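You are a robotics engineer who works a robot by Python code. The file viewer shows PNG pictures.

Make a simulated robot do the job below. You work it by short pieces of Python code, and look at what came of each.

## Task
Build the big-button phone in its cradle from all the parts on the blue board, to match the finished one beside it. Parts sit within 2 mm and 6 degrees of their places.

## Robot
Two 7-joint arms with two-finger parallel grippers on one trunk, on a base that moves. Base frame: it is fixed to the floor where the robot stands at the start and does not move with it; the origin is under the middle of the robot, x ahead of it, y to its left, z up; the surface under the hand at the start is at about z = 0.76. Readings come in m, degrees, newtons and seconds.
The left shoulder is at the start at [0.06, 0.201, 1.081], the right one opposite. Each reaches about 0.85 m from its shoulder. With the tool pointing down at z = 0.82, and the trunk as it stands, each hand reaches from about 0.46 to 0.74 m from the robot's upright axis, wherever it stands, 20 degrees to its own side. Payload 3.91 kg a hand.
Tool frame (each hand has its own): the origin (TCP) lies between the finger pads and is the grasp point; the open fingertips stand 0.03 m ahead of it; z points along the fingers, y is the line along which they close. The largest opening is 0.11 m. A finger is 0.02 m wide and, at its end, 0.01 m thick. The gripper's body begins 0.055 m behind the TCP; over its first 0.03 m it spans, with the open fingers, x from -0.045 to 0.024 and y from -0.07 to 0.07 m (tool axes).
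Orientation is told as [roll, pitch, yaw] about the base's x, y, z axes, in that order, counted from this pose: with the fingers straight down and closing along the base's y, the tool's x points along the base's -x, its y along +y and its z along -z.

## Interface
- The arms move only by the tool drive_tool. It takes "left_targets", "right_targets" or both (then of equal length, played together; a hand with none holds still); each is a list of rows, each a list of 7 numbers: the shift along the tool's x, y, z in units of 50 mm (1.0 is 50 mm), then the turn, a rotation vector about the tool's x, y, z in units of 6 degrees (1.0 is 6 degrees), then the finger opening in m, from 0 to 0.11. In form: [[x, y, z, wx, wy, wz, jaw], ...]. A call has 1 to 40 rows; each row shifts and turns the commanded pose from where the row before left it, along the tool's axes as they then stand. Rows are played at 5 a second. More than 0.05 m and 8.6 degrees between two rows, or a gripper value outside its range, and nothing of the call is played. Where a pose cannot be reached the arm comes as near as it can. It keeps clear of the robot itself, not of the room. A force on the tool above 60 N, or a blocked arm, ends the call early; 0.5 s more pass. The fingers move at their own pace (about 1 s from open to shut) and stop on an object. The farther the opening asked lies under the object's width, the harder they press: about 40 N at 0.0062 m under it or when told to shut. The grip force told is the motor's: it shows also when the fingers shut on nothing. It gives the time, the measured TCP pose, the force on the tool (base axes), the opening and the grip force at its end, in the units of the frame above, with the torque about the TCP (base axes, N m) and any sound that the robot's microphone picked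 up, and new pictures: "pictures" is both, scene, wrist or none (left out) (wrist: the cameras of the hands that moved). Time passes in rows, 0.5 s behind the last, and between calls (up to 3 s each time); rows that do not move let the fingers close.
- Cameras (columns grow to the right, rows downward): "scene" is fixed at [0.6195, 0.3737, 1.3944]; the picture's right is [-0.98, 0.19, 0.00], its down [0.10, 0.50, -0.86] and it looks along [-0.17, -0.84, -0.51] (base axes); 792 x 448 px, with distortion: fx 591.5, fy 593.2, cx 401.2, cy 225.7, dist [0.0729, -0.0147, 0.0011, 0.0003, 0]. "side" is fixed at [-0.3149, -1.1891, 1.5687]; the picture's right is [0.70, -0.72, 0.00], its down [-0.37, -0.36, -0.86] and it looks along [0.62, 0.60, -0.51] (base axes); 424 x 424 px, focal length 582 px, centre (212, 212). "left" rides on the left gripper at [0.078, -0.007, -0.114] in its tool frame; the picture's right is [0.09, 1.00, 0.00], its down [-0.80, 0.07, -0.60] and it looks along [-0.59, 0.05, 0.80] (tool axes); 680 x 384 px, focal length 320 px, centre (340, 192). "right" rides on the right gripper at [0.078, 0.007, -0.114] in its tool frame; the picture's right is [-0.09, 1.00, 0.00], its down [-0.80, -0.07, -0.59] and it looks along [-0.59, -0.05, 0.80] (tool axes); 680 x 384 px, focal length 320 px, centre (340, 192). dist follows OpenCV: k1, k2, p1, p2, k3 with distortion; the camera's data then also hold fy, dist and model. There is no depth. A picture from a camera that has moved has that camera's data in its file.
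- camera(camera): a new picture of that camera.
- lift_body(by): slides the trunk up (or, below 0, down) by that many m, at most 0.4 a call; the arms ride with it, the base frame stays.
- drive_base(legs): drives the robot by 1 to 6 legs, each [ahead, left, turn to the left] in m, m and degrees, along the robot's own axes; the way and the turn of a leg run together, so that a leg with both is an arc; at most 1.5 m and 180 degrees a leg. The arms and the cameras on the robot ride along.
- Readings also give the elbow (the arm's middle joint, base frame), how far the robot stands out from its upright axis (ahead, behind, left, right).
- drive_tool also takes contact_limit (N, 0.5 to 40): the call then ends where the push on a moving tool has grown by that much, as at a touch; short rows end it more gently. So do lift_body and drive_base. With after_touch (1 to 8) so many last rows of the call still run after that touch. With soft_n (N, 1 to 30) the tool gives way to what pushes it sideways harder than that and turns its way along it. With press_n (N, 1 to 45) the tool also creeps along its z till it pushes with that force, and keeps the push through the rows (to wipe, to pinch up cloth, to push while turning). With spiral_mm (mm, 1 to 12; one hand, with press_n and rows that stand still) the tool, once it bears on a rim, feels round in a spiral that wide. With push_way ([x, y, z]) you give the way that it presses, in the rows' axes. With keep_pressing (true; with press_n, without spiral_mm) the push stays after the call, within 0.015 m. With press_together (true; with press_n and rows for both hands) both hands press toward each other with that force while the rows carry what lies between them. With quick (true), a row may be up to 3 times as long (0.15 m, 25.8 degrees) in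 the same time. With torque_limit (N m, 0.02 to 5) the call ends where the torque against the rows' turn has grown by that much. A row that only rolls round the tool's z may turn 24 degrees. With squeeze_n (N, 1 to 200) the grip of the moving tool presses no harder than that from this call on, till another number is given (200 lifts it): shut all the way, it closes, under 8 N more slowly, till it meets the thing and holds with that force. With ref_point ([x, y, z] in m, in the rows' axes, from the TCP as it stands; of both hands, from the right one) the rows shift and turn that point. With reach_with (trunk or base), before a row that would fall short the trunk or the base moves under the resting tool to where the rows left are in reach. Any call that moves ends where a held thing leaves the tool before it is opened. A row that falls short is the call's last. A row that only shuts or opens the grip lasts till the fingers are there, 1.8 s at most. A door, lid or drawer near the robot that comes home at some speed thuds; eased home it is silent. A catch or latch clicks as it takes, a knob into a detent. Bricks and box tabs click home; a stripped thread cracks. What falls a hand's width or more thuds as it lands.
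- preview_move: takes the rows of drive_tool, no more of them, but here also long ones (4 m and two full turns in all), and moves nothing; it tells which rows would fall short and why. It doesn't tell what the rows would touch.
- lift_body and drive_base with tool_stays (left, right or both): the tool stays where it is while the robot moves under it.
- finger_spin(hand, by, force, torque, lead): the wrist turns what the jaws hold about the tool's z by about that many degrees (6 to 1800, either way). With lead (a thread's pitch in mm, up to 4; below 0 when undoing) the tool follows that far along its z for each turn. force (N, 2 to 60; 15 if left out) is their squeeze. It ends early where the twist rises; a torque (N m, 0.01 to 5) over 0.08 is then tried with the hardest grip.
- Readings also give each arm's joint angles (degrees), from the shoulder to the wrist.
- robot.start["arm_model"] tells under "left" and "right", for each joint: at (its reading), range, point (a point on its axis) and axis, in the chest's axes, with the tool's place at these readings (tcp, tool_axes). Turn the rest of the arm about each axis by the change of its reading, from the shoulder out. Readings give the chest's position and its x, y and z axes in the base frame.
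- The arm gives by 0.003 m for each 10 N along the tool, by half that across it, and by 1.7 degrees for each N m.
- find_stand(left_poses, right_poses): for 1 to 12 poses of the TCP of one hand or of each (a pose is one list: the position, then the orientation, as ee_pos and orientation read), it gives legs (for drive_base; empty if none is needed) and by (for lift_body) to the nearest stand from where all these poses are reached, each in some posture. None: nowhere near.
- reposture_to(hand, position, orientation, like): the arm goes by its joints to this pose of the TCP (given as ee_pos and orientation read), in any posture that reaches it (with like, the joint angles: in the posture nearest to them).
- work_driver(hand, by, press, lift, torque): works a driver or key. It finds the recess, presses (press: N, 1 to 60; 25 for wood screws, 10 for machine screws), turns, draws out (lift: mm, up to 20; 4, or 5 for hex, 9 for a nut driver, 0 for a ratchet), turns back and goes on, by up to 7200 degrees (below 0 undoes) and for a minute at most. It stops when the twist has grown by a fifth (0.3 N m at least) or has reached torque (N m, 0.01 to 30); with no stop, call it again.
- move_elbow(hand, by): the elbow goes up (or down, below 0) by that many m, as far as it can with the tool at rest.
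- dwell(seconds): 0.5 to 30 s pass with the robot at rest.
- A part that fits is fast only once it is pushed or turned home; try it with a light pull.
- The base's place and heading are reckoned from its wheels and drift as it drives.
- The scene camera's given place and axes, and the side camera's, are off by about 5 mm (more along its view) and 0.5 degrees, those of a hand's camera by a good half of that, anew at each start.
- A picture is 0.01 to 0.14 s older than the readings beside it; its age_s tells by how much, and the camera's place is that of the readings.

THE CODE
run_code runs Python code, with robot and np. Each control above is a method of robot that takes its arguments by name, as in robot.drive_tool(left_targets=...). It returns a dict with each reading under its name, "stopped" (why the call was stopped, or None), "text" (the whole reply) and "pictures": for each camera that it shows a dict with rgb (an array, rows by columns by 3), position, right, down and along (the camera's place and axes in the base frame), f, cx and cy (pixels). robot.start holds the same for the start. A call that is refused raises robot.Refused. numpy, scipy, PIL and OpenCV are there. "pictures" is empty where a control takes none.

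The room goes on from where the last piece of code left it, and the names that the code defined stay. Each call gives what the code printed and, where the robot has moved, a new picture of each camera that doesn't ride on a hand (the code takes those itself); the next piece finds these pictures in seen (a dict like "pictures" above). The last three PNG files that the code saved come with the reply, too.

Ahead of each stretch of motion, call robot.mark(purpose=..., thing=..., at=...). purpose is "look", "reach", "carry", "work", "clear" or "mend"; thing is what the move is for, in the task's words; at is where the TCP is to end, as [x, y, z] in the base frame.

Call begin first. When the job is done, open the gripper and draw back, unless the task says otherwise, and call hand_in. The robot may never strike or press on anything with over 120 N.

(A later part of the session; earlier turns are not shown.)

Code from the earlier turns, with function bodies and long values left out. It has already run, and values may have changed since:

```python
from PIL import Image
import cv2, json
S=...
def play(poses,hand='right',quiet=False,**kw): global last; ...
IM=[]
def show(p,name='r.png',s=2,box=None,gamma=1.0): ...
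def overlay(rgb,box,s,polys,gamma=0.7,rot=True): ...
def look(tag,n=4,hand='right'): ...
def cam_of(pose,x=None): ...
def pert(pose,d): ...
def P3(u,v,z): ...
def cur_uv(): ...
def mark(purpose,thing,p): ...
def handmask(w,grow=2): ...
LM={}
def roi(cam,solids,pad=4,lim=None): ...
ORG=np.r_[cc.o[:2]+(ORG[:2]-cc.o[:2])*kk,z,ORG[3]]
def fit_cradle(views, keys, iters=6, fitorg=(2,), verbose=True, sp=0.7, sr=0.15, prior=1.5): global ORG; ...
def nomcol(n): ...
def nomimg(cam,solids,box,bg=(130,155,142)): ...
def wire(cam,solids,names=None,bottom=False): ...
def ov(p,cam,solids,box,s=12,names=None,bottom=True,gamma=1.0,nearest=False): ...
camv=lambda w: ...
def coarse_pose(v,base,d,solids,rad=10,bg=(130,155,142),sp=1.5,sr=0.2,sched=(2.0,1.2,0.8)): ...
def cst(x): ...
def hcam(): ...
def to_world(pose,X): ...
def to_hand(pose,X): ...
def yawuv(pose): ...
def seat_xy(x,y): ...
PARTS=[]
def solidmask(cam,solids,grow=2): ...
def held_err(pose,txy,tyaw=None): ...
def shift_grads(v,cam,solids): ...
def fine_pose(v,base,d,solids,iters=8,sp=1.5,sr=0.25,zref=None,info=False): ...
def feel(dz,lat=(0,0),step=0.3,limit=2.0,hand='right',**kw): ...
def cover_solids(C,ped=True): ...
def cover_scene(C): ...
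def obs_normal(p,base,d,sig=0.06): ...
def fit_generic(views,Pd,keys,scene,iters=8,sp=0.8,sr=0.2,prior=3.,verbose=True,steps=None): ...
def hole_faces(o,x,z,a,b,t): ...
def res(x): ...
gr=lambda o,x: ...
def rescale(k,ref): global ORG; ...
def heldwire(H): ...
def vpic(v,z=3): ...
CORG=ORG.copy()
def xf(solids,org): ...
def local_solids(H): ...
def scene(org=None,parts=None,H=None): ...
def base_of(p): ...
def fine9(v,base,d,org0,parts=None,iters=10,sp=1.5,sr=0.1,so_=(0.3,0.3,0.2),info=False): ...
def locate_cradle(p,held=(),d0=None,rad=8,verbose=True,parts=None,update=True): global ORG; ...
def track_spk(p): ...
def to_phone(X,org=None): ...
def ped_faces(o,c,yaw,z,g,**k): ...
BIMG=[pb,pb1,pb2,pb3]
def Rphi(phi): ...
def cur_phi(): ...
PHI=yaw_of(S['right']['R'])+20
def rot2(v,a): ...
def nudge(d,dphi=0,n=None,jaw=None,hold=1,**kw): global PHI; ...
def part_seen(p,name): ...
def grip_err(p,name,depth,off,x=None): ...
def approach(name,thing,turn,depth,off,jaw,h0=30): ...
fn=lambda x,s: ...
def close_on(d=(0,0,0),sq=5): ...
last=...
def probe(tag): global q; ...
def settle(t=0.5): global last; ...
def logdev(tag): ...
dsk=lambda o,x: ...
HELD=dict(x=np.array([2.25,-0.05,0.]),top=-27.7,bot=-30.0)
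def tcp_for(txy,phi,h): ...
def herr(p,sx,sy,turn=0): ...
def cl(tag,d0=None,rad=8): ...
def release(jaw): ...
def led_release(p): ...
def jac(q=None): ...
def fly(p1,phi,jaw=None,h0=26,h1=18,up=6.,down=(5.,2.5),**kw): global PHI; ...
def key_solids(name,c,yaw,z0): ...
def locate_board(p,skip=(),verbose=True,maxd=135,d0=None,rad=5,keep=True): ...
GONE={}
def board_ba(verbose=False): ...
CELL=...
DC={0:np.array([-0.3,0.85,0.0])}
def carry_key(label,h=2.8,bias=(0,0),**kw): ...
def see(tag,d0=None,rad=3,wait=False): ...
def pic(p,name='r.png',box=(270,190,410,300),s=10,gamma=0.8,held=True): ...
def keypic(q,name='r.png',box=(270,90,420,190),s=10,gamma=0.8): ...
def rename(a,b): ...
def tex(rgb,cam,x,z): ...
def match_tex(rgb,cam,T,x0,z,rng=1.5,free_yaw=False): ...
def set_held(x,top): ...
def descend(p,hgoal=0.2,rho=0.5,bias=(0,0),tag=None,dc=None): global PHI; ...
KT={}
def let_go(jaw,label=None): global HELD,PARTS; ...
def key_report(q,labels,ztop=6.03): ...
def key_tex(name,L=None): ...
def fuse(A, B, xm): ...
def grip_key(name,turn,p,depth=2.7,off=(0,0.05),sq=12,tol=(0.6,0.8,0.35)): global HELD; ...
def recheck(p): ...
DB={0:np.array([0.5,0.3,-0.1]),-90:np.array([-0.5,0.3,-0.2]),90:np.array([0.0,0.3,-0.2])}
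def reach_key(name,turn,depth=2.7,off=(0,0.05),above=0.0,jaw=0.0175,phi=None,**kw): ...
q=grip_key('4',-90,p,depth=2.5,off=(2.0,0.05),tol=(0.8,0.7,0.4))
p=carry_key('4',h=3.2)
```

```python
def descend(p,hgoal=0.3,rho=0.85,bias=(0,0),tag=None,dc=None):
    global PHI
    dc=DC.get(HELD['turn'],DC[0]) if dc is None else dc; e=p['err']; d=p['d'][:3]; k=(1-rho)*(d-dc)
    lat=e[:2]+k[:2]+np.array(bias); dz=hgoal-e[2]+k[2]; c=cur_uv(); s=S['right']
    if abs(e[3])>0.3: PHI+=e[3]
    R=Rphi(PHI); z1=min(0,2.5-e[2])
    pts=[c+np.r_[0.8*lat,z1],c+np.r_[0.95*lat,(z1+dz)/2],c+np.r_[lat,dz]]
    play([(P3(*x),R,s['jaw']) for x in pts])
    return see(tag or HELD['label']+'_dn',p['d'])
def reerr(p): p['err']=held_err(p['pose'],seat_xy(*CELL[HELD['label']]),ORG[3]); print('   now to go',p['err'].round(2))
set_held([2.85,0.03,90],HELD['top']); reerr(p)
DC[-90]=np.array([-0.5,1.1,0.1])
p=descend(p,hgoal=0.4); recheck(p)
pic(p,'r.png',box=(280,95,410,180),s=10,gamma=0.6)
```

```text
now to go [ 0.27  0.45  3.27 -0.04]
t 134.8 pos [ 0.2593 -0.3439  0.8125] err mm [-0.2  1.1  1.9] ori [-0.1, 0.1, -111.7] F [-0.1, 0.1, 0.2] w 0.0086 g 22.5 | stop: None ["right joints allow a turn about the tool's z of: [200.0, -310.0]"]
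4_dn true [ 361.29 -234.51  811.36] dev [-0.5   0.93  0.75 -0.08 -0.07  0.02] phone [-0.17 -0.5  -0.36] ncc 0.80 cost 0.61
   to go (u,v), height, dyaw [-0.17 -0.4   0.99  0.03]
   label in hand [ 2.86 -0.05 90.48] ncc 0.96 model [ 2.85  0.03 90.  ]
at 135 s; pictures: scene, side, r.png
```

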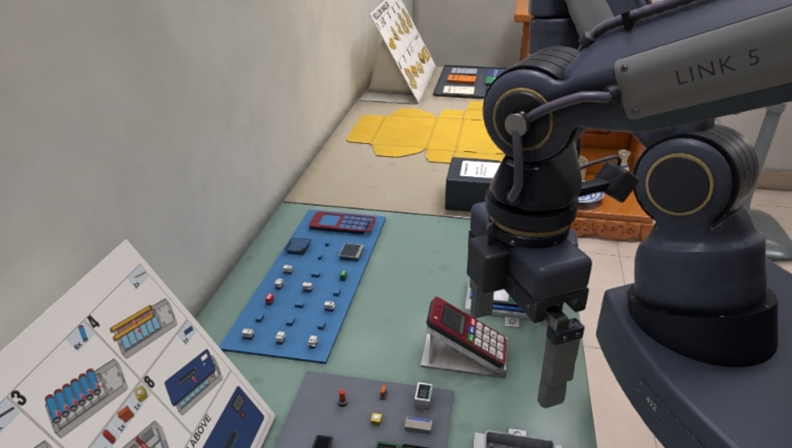

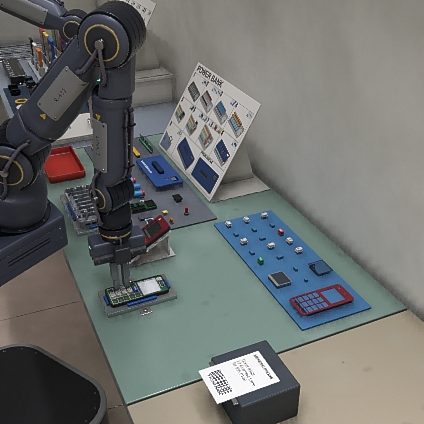

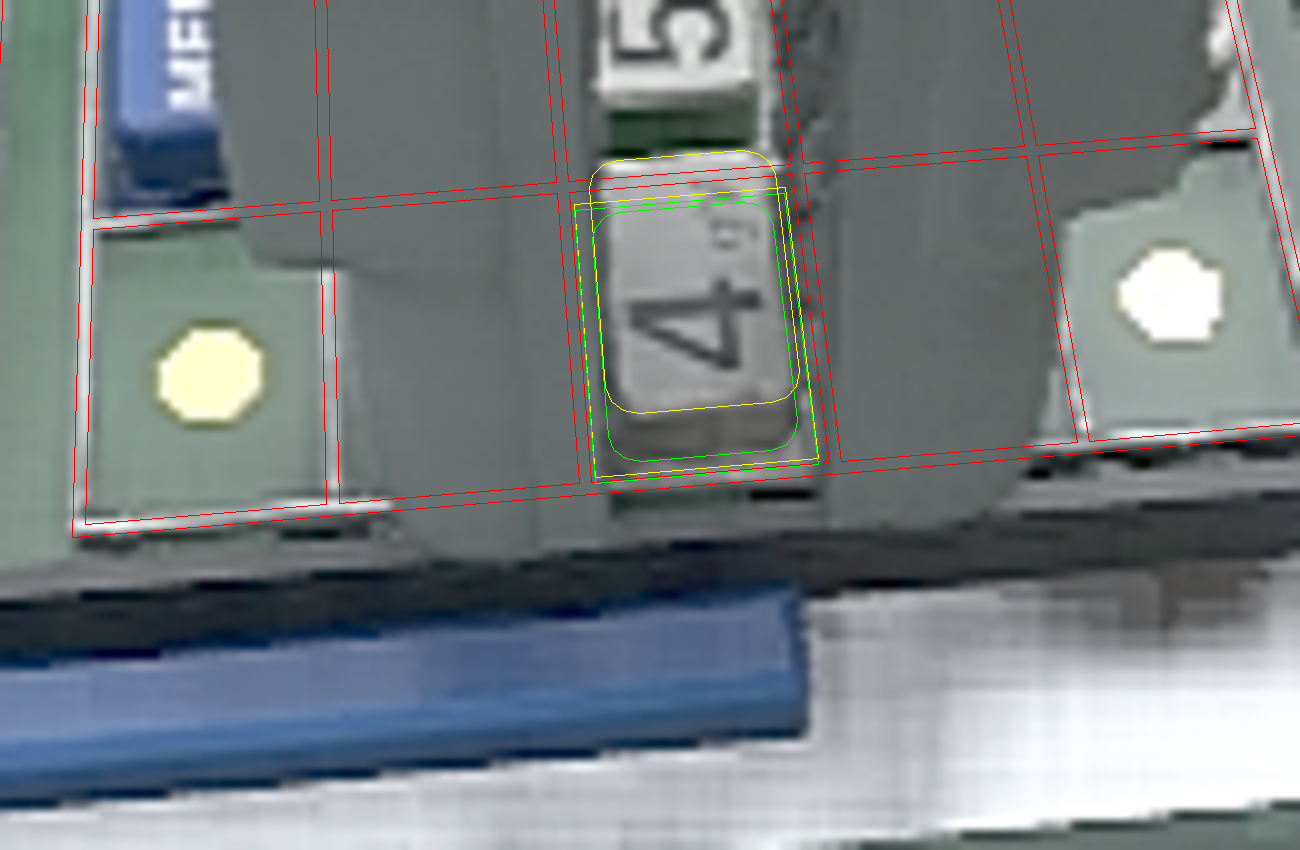

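```python
for i in range(2): locate_cradle(p,HELD['solids'],p['d'],rad=0); reerr(p)
r=nudge((p['err'][0],p['err'][1]-0.1,-0.6),n=1,hold=0)
p=see('4_dn2',p['d']); recheck(p)
pic(p,'r.png',box=(280,95,410,180),s=10,gamma=0.6)
```

```text
4_dn true [ 361.27 -234.46  811.39] dev [-0.53  0.98  0.79 -0.13 -0.06  0.01] phone [-0.19 -0.57 -0.34] ncc 0.83 cost 0.61
   now to go [-0.16 -0.5   1.02  0.06]
4_dn true [ 361.26 -234.46  811.4 ] dev [-0.53  0.98  0.8  -0.12 -0.06  0.  ] phone [-0.2  -0.58 -0.33] ncc 0.84 cost 0.61
   now to go [-0.17 -0.52  1.04  0.07]
t 135.5 pos [ 0.2579 -0.3434  0.8118] err mm [-1.2  2.1  1.8] ori [-0.1, 0.2, -111.6] F [0.5, 0.5, 3.7] w 0.0086 g 22.6 | stop: None ["right joints allow a turn about the tool's z of: [200.0, -310.0]"]
4_dn2 true [ 360.79 -234.95  811.31] dev [-0.84  1.11  1.31 -0.15 -0.17  0.01] phone [-0.33 -0.68 -0.34] ncc 0.80 cost 0.60
   to go (u,v), height, dyaw [ 0.15 -0.14  0.95  0.04]
   label in hand [ 2.85 -0.04 90.43] ncc 0.96 model [ 2.85  0.03 90.  ]
at 135 s; pictures: scene, side, r.png
```

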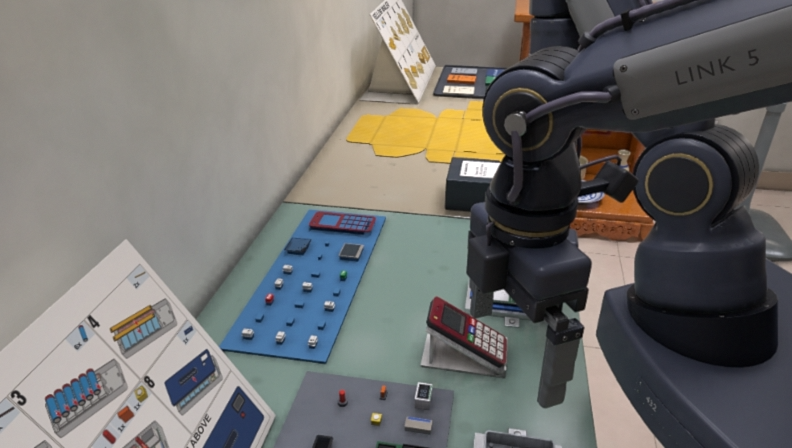

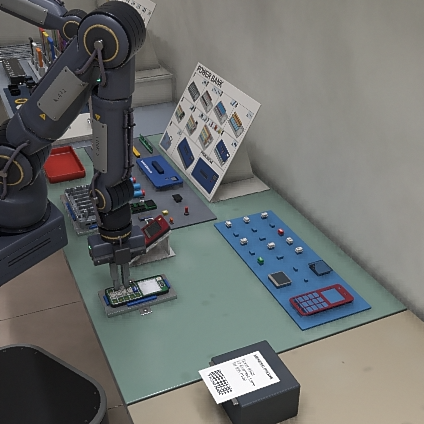

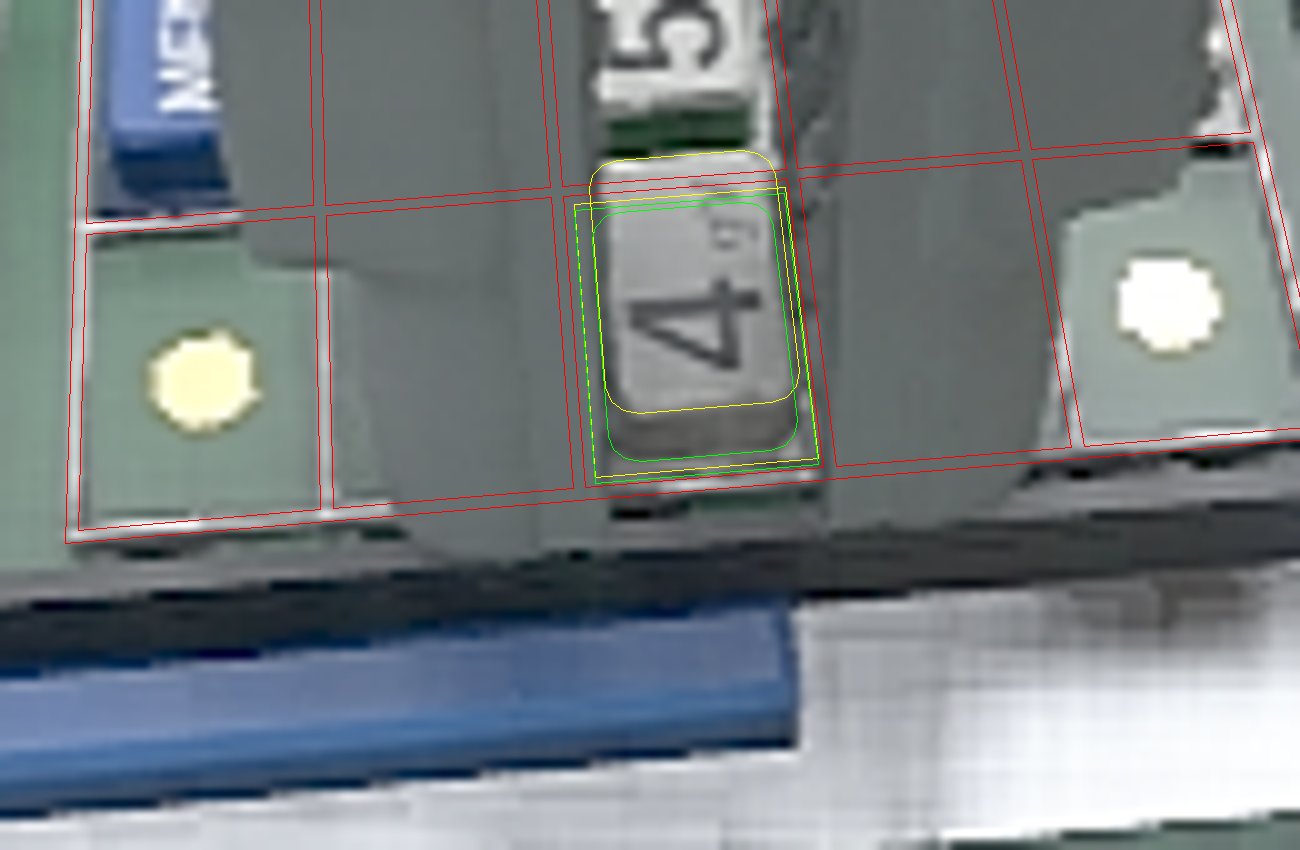

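```python
def locate_cradle(p,held=(),d0=None,rad=8,verbose=True,parts=None,update=True,rounds=4):
    global ORG
    parts=list(PARTS if parts is None else parts); base=base_of(p); so=scene(None,parts)
    m=handmask(p['w'])*(solidmask(hcam(),held) if len(held) else 1)
    v=View(p['rgb'],roi(cam_of(base),so,6),m)
    d=np.zeros(6)
    if d0 is not None: d[:len(d0)]=d0
    d,n=coarse_pose(v,base,d,so,rad=rad,sched=(1.5,0.8) if rad>3 else (0.9,),sr=0.05)
    org=ORG.copy()
    for k in range(rounds):
        d,o2,c=fine9(v,base,d[:6],org,parts,so_=(0.6,0.6,0.4)); ch=np.abs(o2-org).max(); org=o2
        if ch<0.04: break
    if update: ORG=org
    p.update(pose=pert(base,d),d=d[:6],view=v,parts=parts,held=list(held),org=org)
    if verbose: print(p['tag'],'true',p['pose'][0].round(2),'dev',d[:6].round(2),'phone',(org-CORG)[[0,1,3]].round(2),'ncc %.2f cost %.2f'%(n,c),k)
    return p['pose']
for im in IM[-3:]:
    locate_cradle(im,HELD['solids'],im['d'],rad=0); reerr(im); key_report(im,['5','MENU'])
Image.fromarray(p['view'].picture(2)).save('r.png')
```

```text
4_pre true [ 360.75 -235.04  813.72] dev [-0.82  0.81  0.26 -0.22 -0.05  0.03] phone [-0.36 -0.26 -0.41] ncc 0.83 cost 0.59 1
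   now to go [ 0.25  0.35  3.35 -0.  ]
   key 5 off [-0.47 -0.68] yaw -2.2 ncc 0.89
   key MENU off [ 0.03 -0.75] yaw 4.1 ncc 0.73
4_dn true [ 361.27 -234.5   811.42] dev [-0.53  0.94  0.81 -0.07 -0.06  0.02] phone [-0.2  -0.53 -0.33] ncc 0.81 cost 0.61 1
   now to go [-0.17 -0.45  1.05  0.05]
   key 5 off [-0.26 -0.76] yaw -1.0 ncc 0.96
   key MENU off [ 0.29 -0.74] yaw 3.5 ncc 0.63
4_dn2 true [ 360.77 -234.96  811.36] dev [-0.86  1.1   1.35 -0.11 -0.16  0.01] phone [-0.35 -0.66 -0.32] ncc 0.82 cost 0.60 1
   now to go [ 0.15 -0.13  0.99  0.05]
   key 5 off [-0.33 -0.72] yaw -1.9 ncc 0.87
   key MENU off [ 0.14 -0.74] yaw 4.6 ncc 0.75
at 135 s; pictures: none, as the robot has not moved
```

```python
def dots_off(p,cells,zd=0.0):
    cam=cam_of(p['pose']); org=p['org']; out={}
    A,B=np.meshgrid(np.arange(-4.2,4.21,0.1),np.arange(-4.2,4.21,0.1),indexing='ij')
    for k in cells:
        P=place(np.c_[A.ravel(),B.ravel()]+CELL[k],org[:2],org[3]); uv=cam.proj(np.c_[P,np.full(len(P),org[2]+zd)]).reshape(*A.shape,2).astype(np.float32)
        g=cv2.remap(p['rgb'][...,0].astype(np.float32),uv[...,0]-0.5,uv[...,1]-0.5,cv2.INTER_LINEAR); r=np.hypot(A,B)
        lo=np.median(g[(r>3.6)&(r<4.2)]); hi=np.median(g[r<1.5]); w=np.clip((g-lo)/(hi-lo),0,1)*(r<4.1); w=np.clip((w-0.2)/0.6,0,1)
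        out[k]=(round(float((w*A).sum()/w.sum()),2),round(float((w*B).sum()/w.sum()),2),round(float(np.sqrt(w.sum()*0.01/np.pi)),2))
    return out
for im in IM[-3:]: print(im['tag'],dots_off(im,['CALL','*','6']))
im=[i for i in IM if i['tag']=='5_rel'][0]; print(im['tag'],dots_off(im,['8','*','0','#']))
im=[i for i in IM if i['tag']=='MENU_pre'][0]; print(im['tag'],dots_off(im,['5','4','6','8','*','0','#']))
cam=cam_of(p['pose']); so=scene(p['org'],p['parts'])
overlay(p['rgb'],(260,100,420,200),11,wire(cam,[s for s in so if s['name'] in('grid','dot','capB','cap','sh')],None,False),0.8).save('r.png')
overlay(p['rgb'],(380,90,540,210),10,wire(cam,[s for s in so if s['name'] in('grid','seat','spk','gr','led','ye','sh')],None,False),0.8).save('r2.png')
```

```text
4_pre {'CALL': (-0.06, -0.0, 2.57), '*': (0.06, -0.02, 2.65), '6': (-0.0, -0.02, 2.56)}
4_dn {'CALL': (-0.04, -0.01, 2.61), '*': (0.02, -0.07, 2.61), '6': (0.0, -0.01, 2.57)}
4_dn2 {'CALL': (-0.03, 0.0, 2.54), '*': (0.01, 0.01, 2.63), '6': (-0.02, -0.04, 2.58)}
5_rel {'8': (-0.12, 0.04, 2.6), '*': (0.05, 0.08, 2.66), '0': (-0.02, 0.13, 2.62), '#': (-0.05, -0.01, 2.57)}
MENU_pre {'5': (0.01, -0.0, 2.58), '4': (-0.05, 0.06, 2.64), '6': (-0.04, -0.02, 2.57), '8': (-0.02, 0.03, 2.57), '*': (0.01, 0.03, 2.57), '0': (-0.0, 0.06, 2.54), '#': (-0.0, 0.02, 2.56)}
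at 135 s; pictures: r.png, r2.png
```

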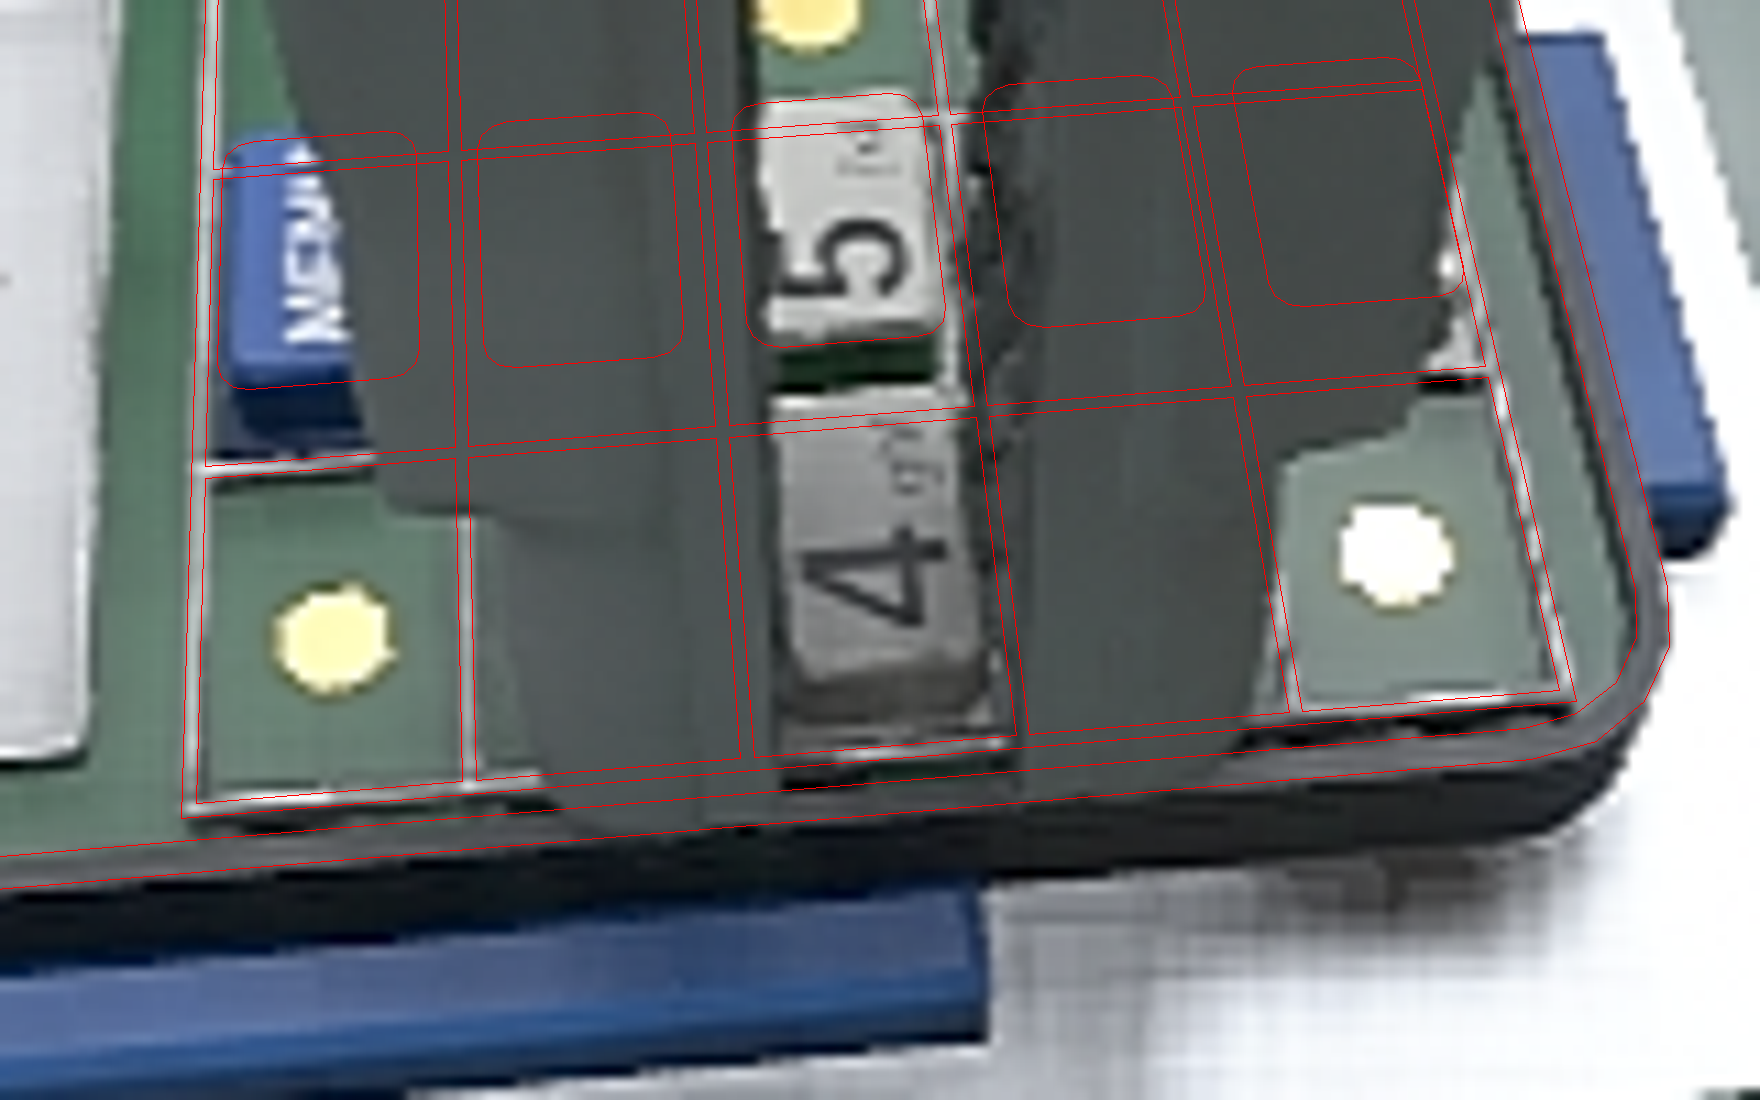

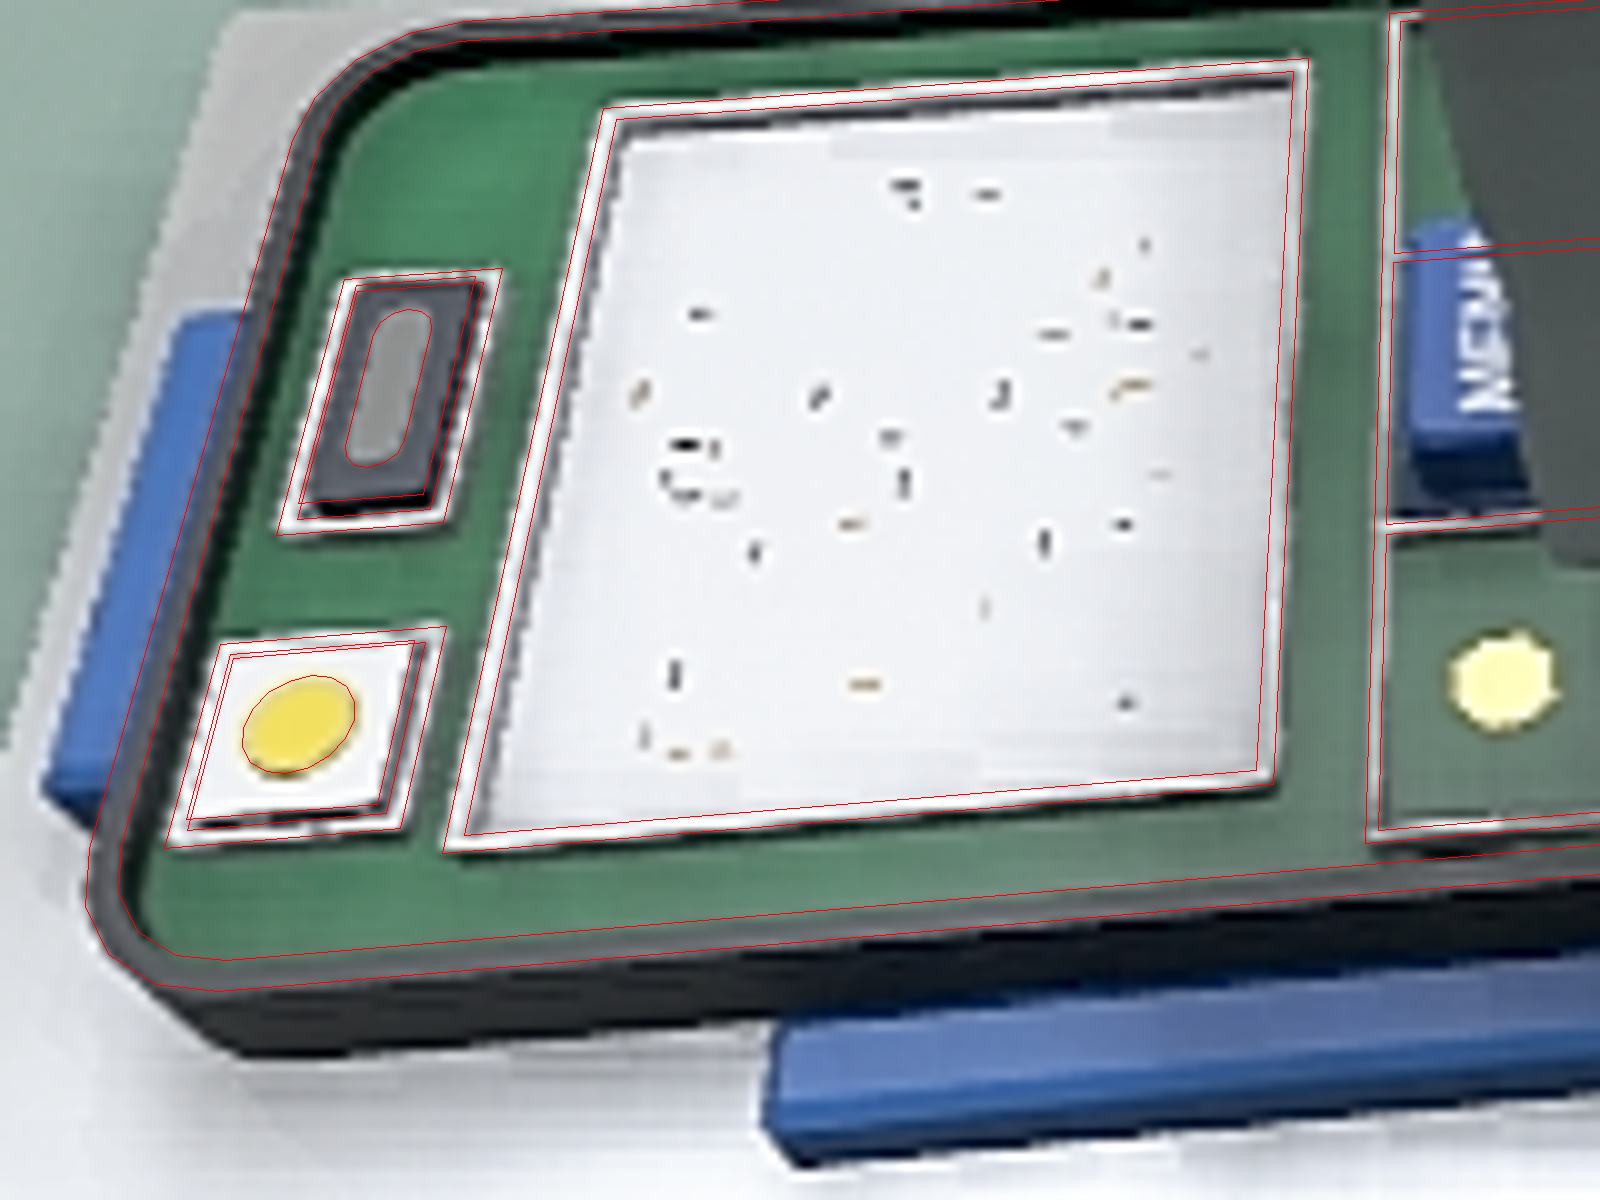

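```python
AL={**GONE,**LM}
def views_of(name):
    L=AL[name]; out=[]
    for im in BIMG:
        if name in im.get('obs',{}) and 'pose' in im:
            cam=cam_of(im['pose']); c=np.r_[L['x'][:2],L['z']]; dist=np.linalg.norm(cam.o-c); el=(cam.o[2]-c[2])/dist
            out.append((im,cam,(el**2)/(dist/160)**4))
    return out
for name in ['4','3','*','8','5','0','END','7','9']:
    L=AL[name]; V_=[v for v in views_of(name) if v[2]>0.25]; sc=[]
    dz=np.arange(-0.4,1.5,0.1)
    for d in dz:
        Ts=[tex(im['rgb'],cam,L['x'],L['z']+d)*w for im,cam,w in V_]; sc.append(np.sqrt((sum(Ts)**2).sum())/sum(w for _,_,w in V_))
    print(name,len(V_),'best dz %.1f'%dz[np.argmax(sc)],np.round([sc[4],max(sc)],3))
```

```text
4 9 best dz 0.6 [0.911 0.975]
3 10 best dz 0.5 [0.937 0.977]
* 12 best dz 0.7 [0.886 0.974]
8 5 best dz 0.5 [0.956 0.972]
5 3 best dz 0.6 [0.978 0.99 ]
0 8 best dz 0.6 [0.902 0.98 ]
END 5 best dz 0.6 [0.954 0.979]
7 6 best dz 0.6 [0.97  0.987]
9 2 best dz 0.3 [0.997 0.997]
at 135 s; pictures: none, as the robot has not moved
```

```python
ZL=0.58
def key_tex(name,L=None):
    L=L or LM.get(name) or GONE[name]; T=0; used=[]
    for im in BIMG:
        if name in im.get('obs',{}) and 'pose' in im:
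            cam=cam_of(im['pose']); c=np.r_[L['x'][:2],L['z']]; dist=np.linalg.norm(cam.o-c); el=(cam.o[2]-c[2])/dist
            w=(el**2)/(dist/160)**4
            T=T+w*tex(im['rgb'],cam,L['x'],L['z']+ZL); used.append((im['tag'],round(w,2)))
    return T/np.sqrt((T*T).sum()),used
_match_tex=match_tex
def match_tex(rgb,cam,T,x0,z,rng=1.5,free_yaw=False): return _match_tex(rgb,cam,T,x0,z+ZL,rng,free_yaw)
for k in list(KT): KT[k]=key_tex(k)[0]
HELD['T']=key_tex('4')[0]; recheck(p)
for tag,ks in [('2_rel',['MENU','2']),('5_rel',['MENU','2','5']),('8_rel',['2','5','8']),('0_rel',['5','8','0']),('4_dn',['5'])]:
    im=[i for i in IM if i['tag']==tag][-1]; print(tag); key_report(im,ks)
for tag,k,x in [('2_pre','2',(3.5,0,0,-27.08)),('5_pre','5',(3.27,0,0,-27.45)),('8_pre','8',(3.58,0,0,-27.12)),('0_pre','0',(2.65,0,0,-27.78))]:
    im=[i for i in IM if i['tag']==tag][-1]; print(tag,x,match_tex(im['rgb'],hcam(),KT[k],x[:3],x[3]))
```

```text
label in hand [ 2.82  0.01 90.19] ncc 0.96 model [ 2.85  0.03 90.  ]
2_rel
   key MENU off [-0.03 -0.17] yaw 0.8 ncc 0.89
   key 2 off [ 0.29 -0.04] yaw -0.0 ncc 0.98
5_rel
   key MENU off [-0.1  -0.21] yaw 0.2 ncc 0.91
   key 2 off [ 0.31 -0.08] yaw 0.1 ncc 0.97
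   key 5 off [ 0.04 -0.01] yaw 0.1 ncc 0.98
8_rel
   key 2 off [ 0.31 -0.06] yaw -0.2 ncc 0.97
   key 5 off [ 0.08 -0.02] yaw -0.1 ncc 0.97
   key 8 off [-0.21  0.21] yaw 0.1 ncc 0.98
0_rel
   key 5 off [-0.01  0.07] yaw -0.0 ncc 0.96
   key 8 off [-0.26  0.27] yaw 0.4 ncc 0.98
   key 0 off [-0.03  0.05] yaw 0.2 ncc 0.96
4_dn
   key 5 off [-0.12 -0.27] yaw -1.8 ncc 0.91
2_pre (3.5, 0, 0, -27.08) (array([3.46653741, 0.2004926 , 0.        ]), np.float64(0.9499534791396953))
5_pre (3.27, 0, 0, -27.45) (array([ 3.27674924, -0.10384375,  0.        ]), np.float64(0.9645293193130722))
8_pre (3.58, 0, 0, -27.12) (array([3.45099912, 0.0222242 , 0.        ]), np.float64(0.9686468258434208))
0_pre (2.65, 0, 0, -27.78) (array([ 2.47121699, -0.06406459,  0.        ]), np.float64(0.9451741466428953))
at 135 s; pictures: none, as the robot has not moved
```

```python
r=nudge((0.15,-0.45,0.15),n=1,hold=0)
p=see('4_dn3',p['d']); recheck(p)
pic(p,'r.png',box=(280,95,410,180),s=10,gamma=0.6)
```

```text
t 135.8 pos [ 0.2579 -0.3436  0.8118] err mm [-1.2  2.4  1.6] ori [-0.1, 0.2, -111.6] F [0.4, 0.6, 2.9] w 0.0086 g 22.2 | stop: None ["right joints allow a turn about the tool's z of: [200.0, -310.0]"]
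4_dn3 true [ 360.83 -235.09  811.42] dev [-0.95  1.41  1.26 -0.1  -0.11 -0.  ] phone [-0.38 -0.73 -0.32] ncc 0.83 cost 0.58 1
   to go (u,v), height, dyaw [ 0.1  -0.07  1.05  0.08]
   label in hand [ 2.82  0.   90.08] ncc 0.96 model [ 2.85  0.03 90.  ]
at 136 s; pictures: scene, side, r.png
```

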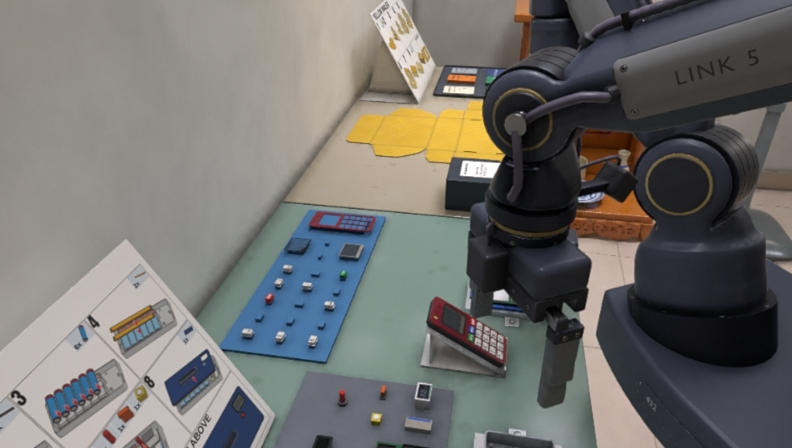

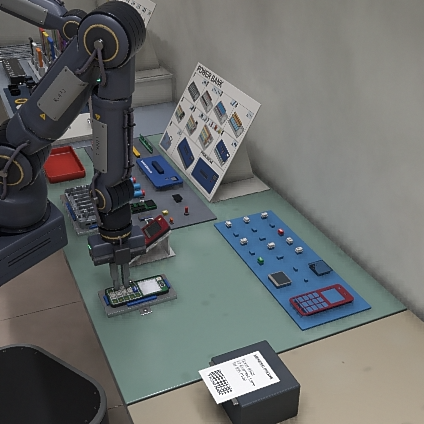

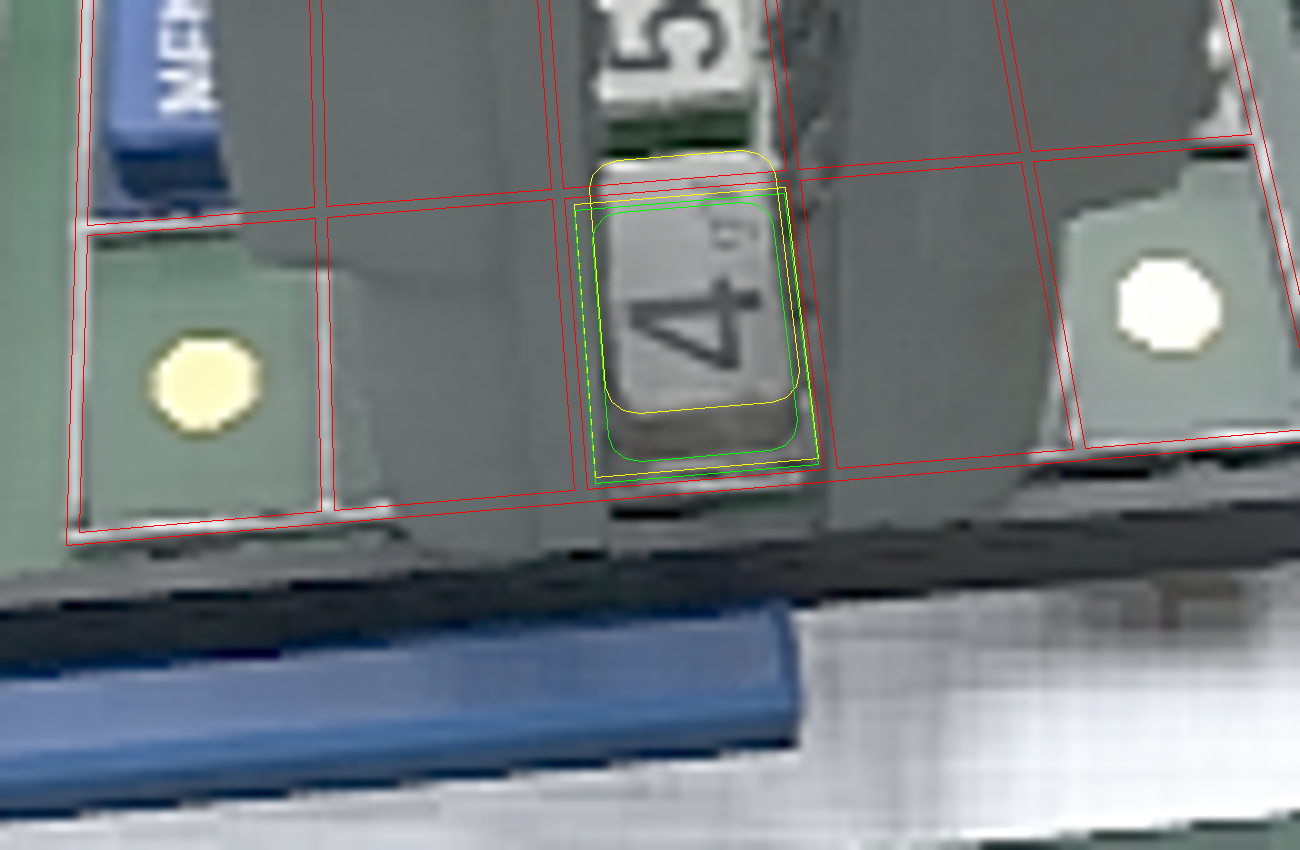

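```python
q=let_go(0.0170); key_report(q,['5'])
keypic(q,'r.png',box=(280,85,410,180),s=12); show(q,'r2.png',s=12,box=(280,85,410,180),gamma=0.7)
```

```text
t 136.7 pos [ 0.2574 -0.3447  0.8109] err mm [-1.7  1.3  0.7] ori [-0.2, 0.2, -111.6] F [0.2, -0.1, -0.2] w 0.0165 g 0.1 | stop: None ["right joints allow a turn about the tool's z of: [200.0, -310.0]"]
4_rel true [ 360.91 -235.7   810.61] dev [-0.87  0.81  0.45 -0.17  0.   -0.1 ] phone [-0.37 -0.83 -0.26] ncc 0.78 cost 0.62 1
   key 4 off [-0.21 -0.2 ] yaw -0.5 ncc 0.97
   key 5 off [ 0.05 -0.17] yaw -0.4 ncc 0.98
at 137 s; pictures: scene, side, r.png, r2.png
```

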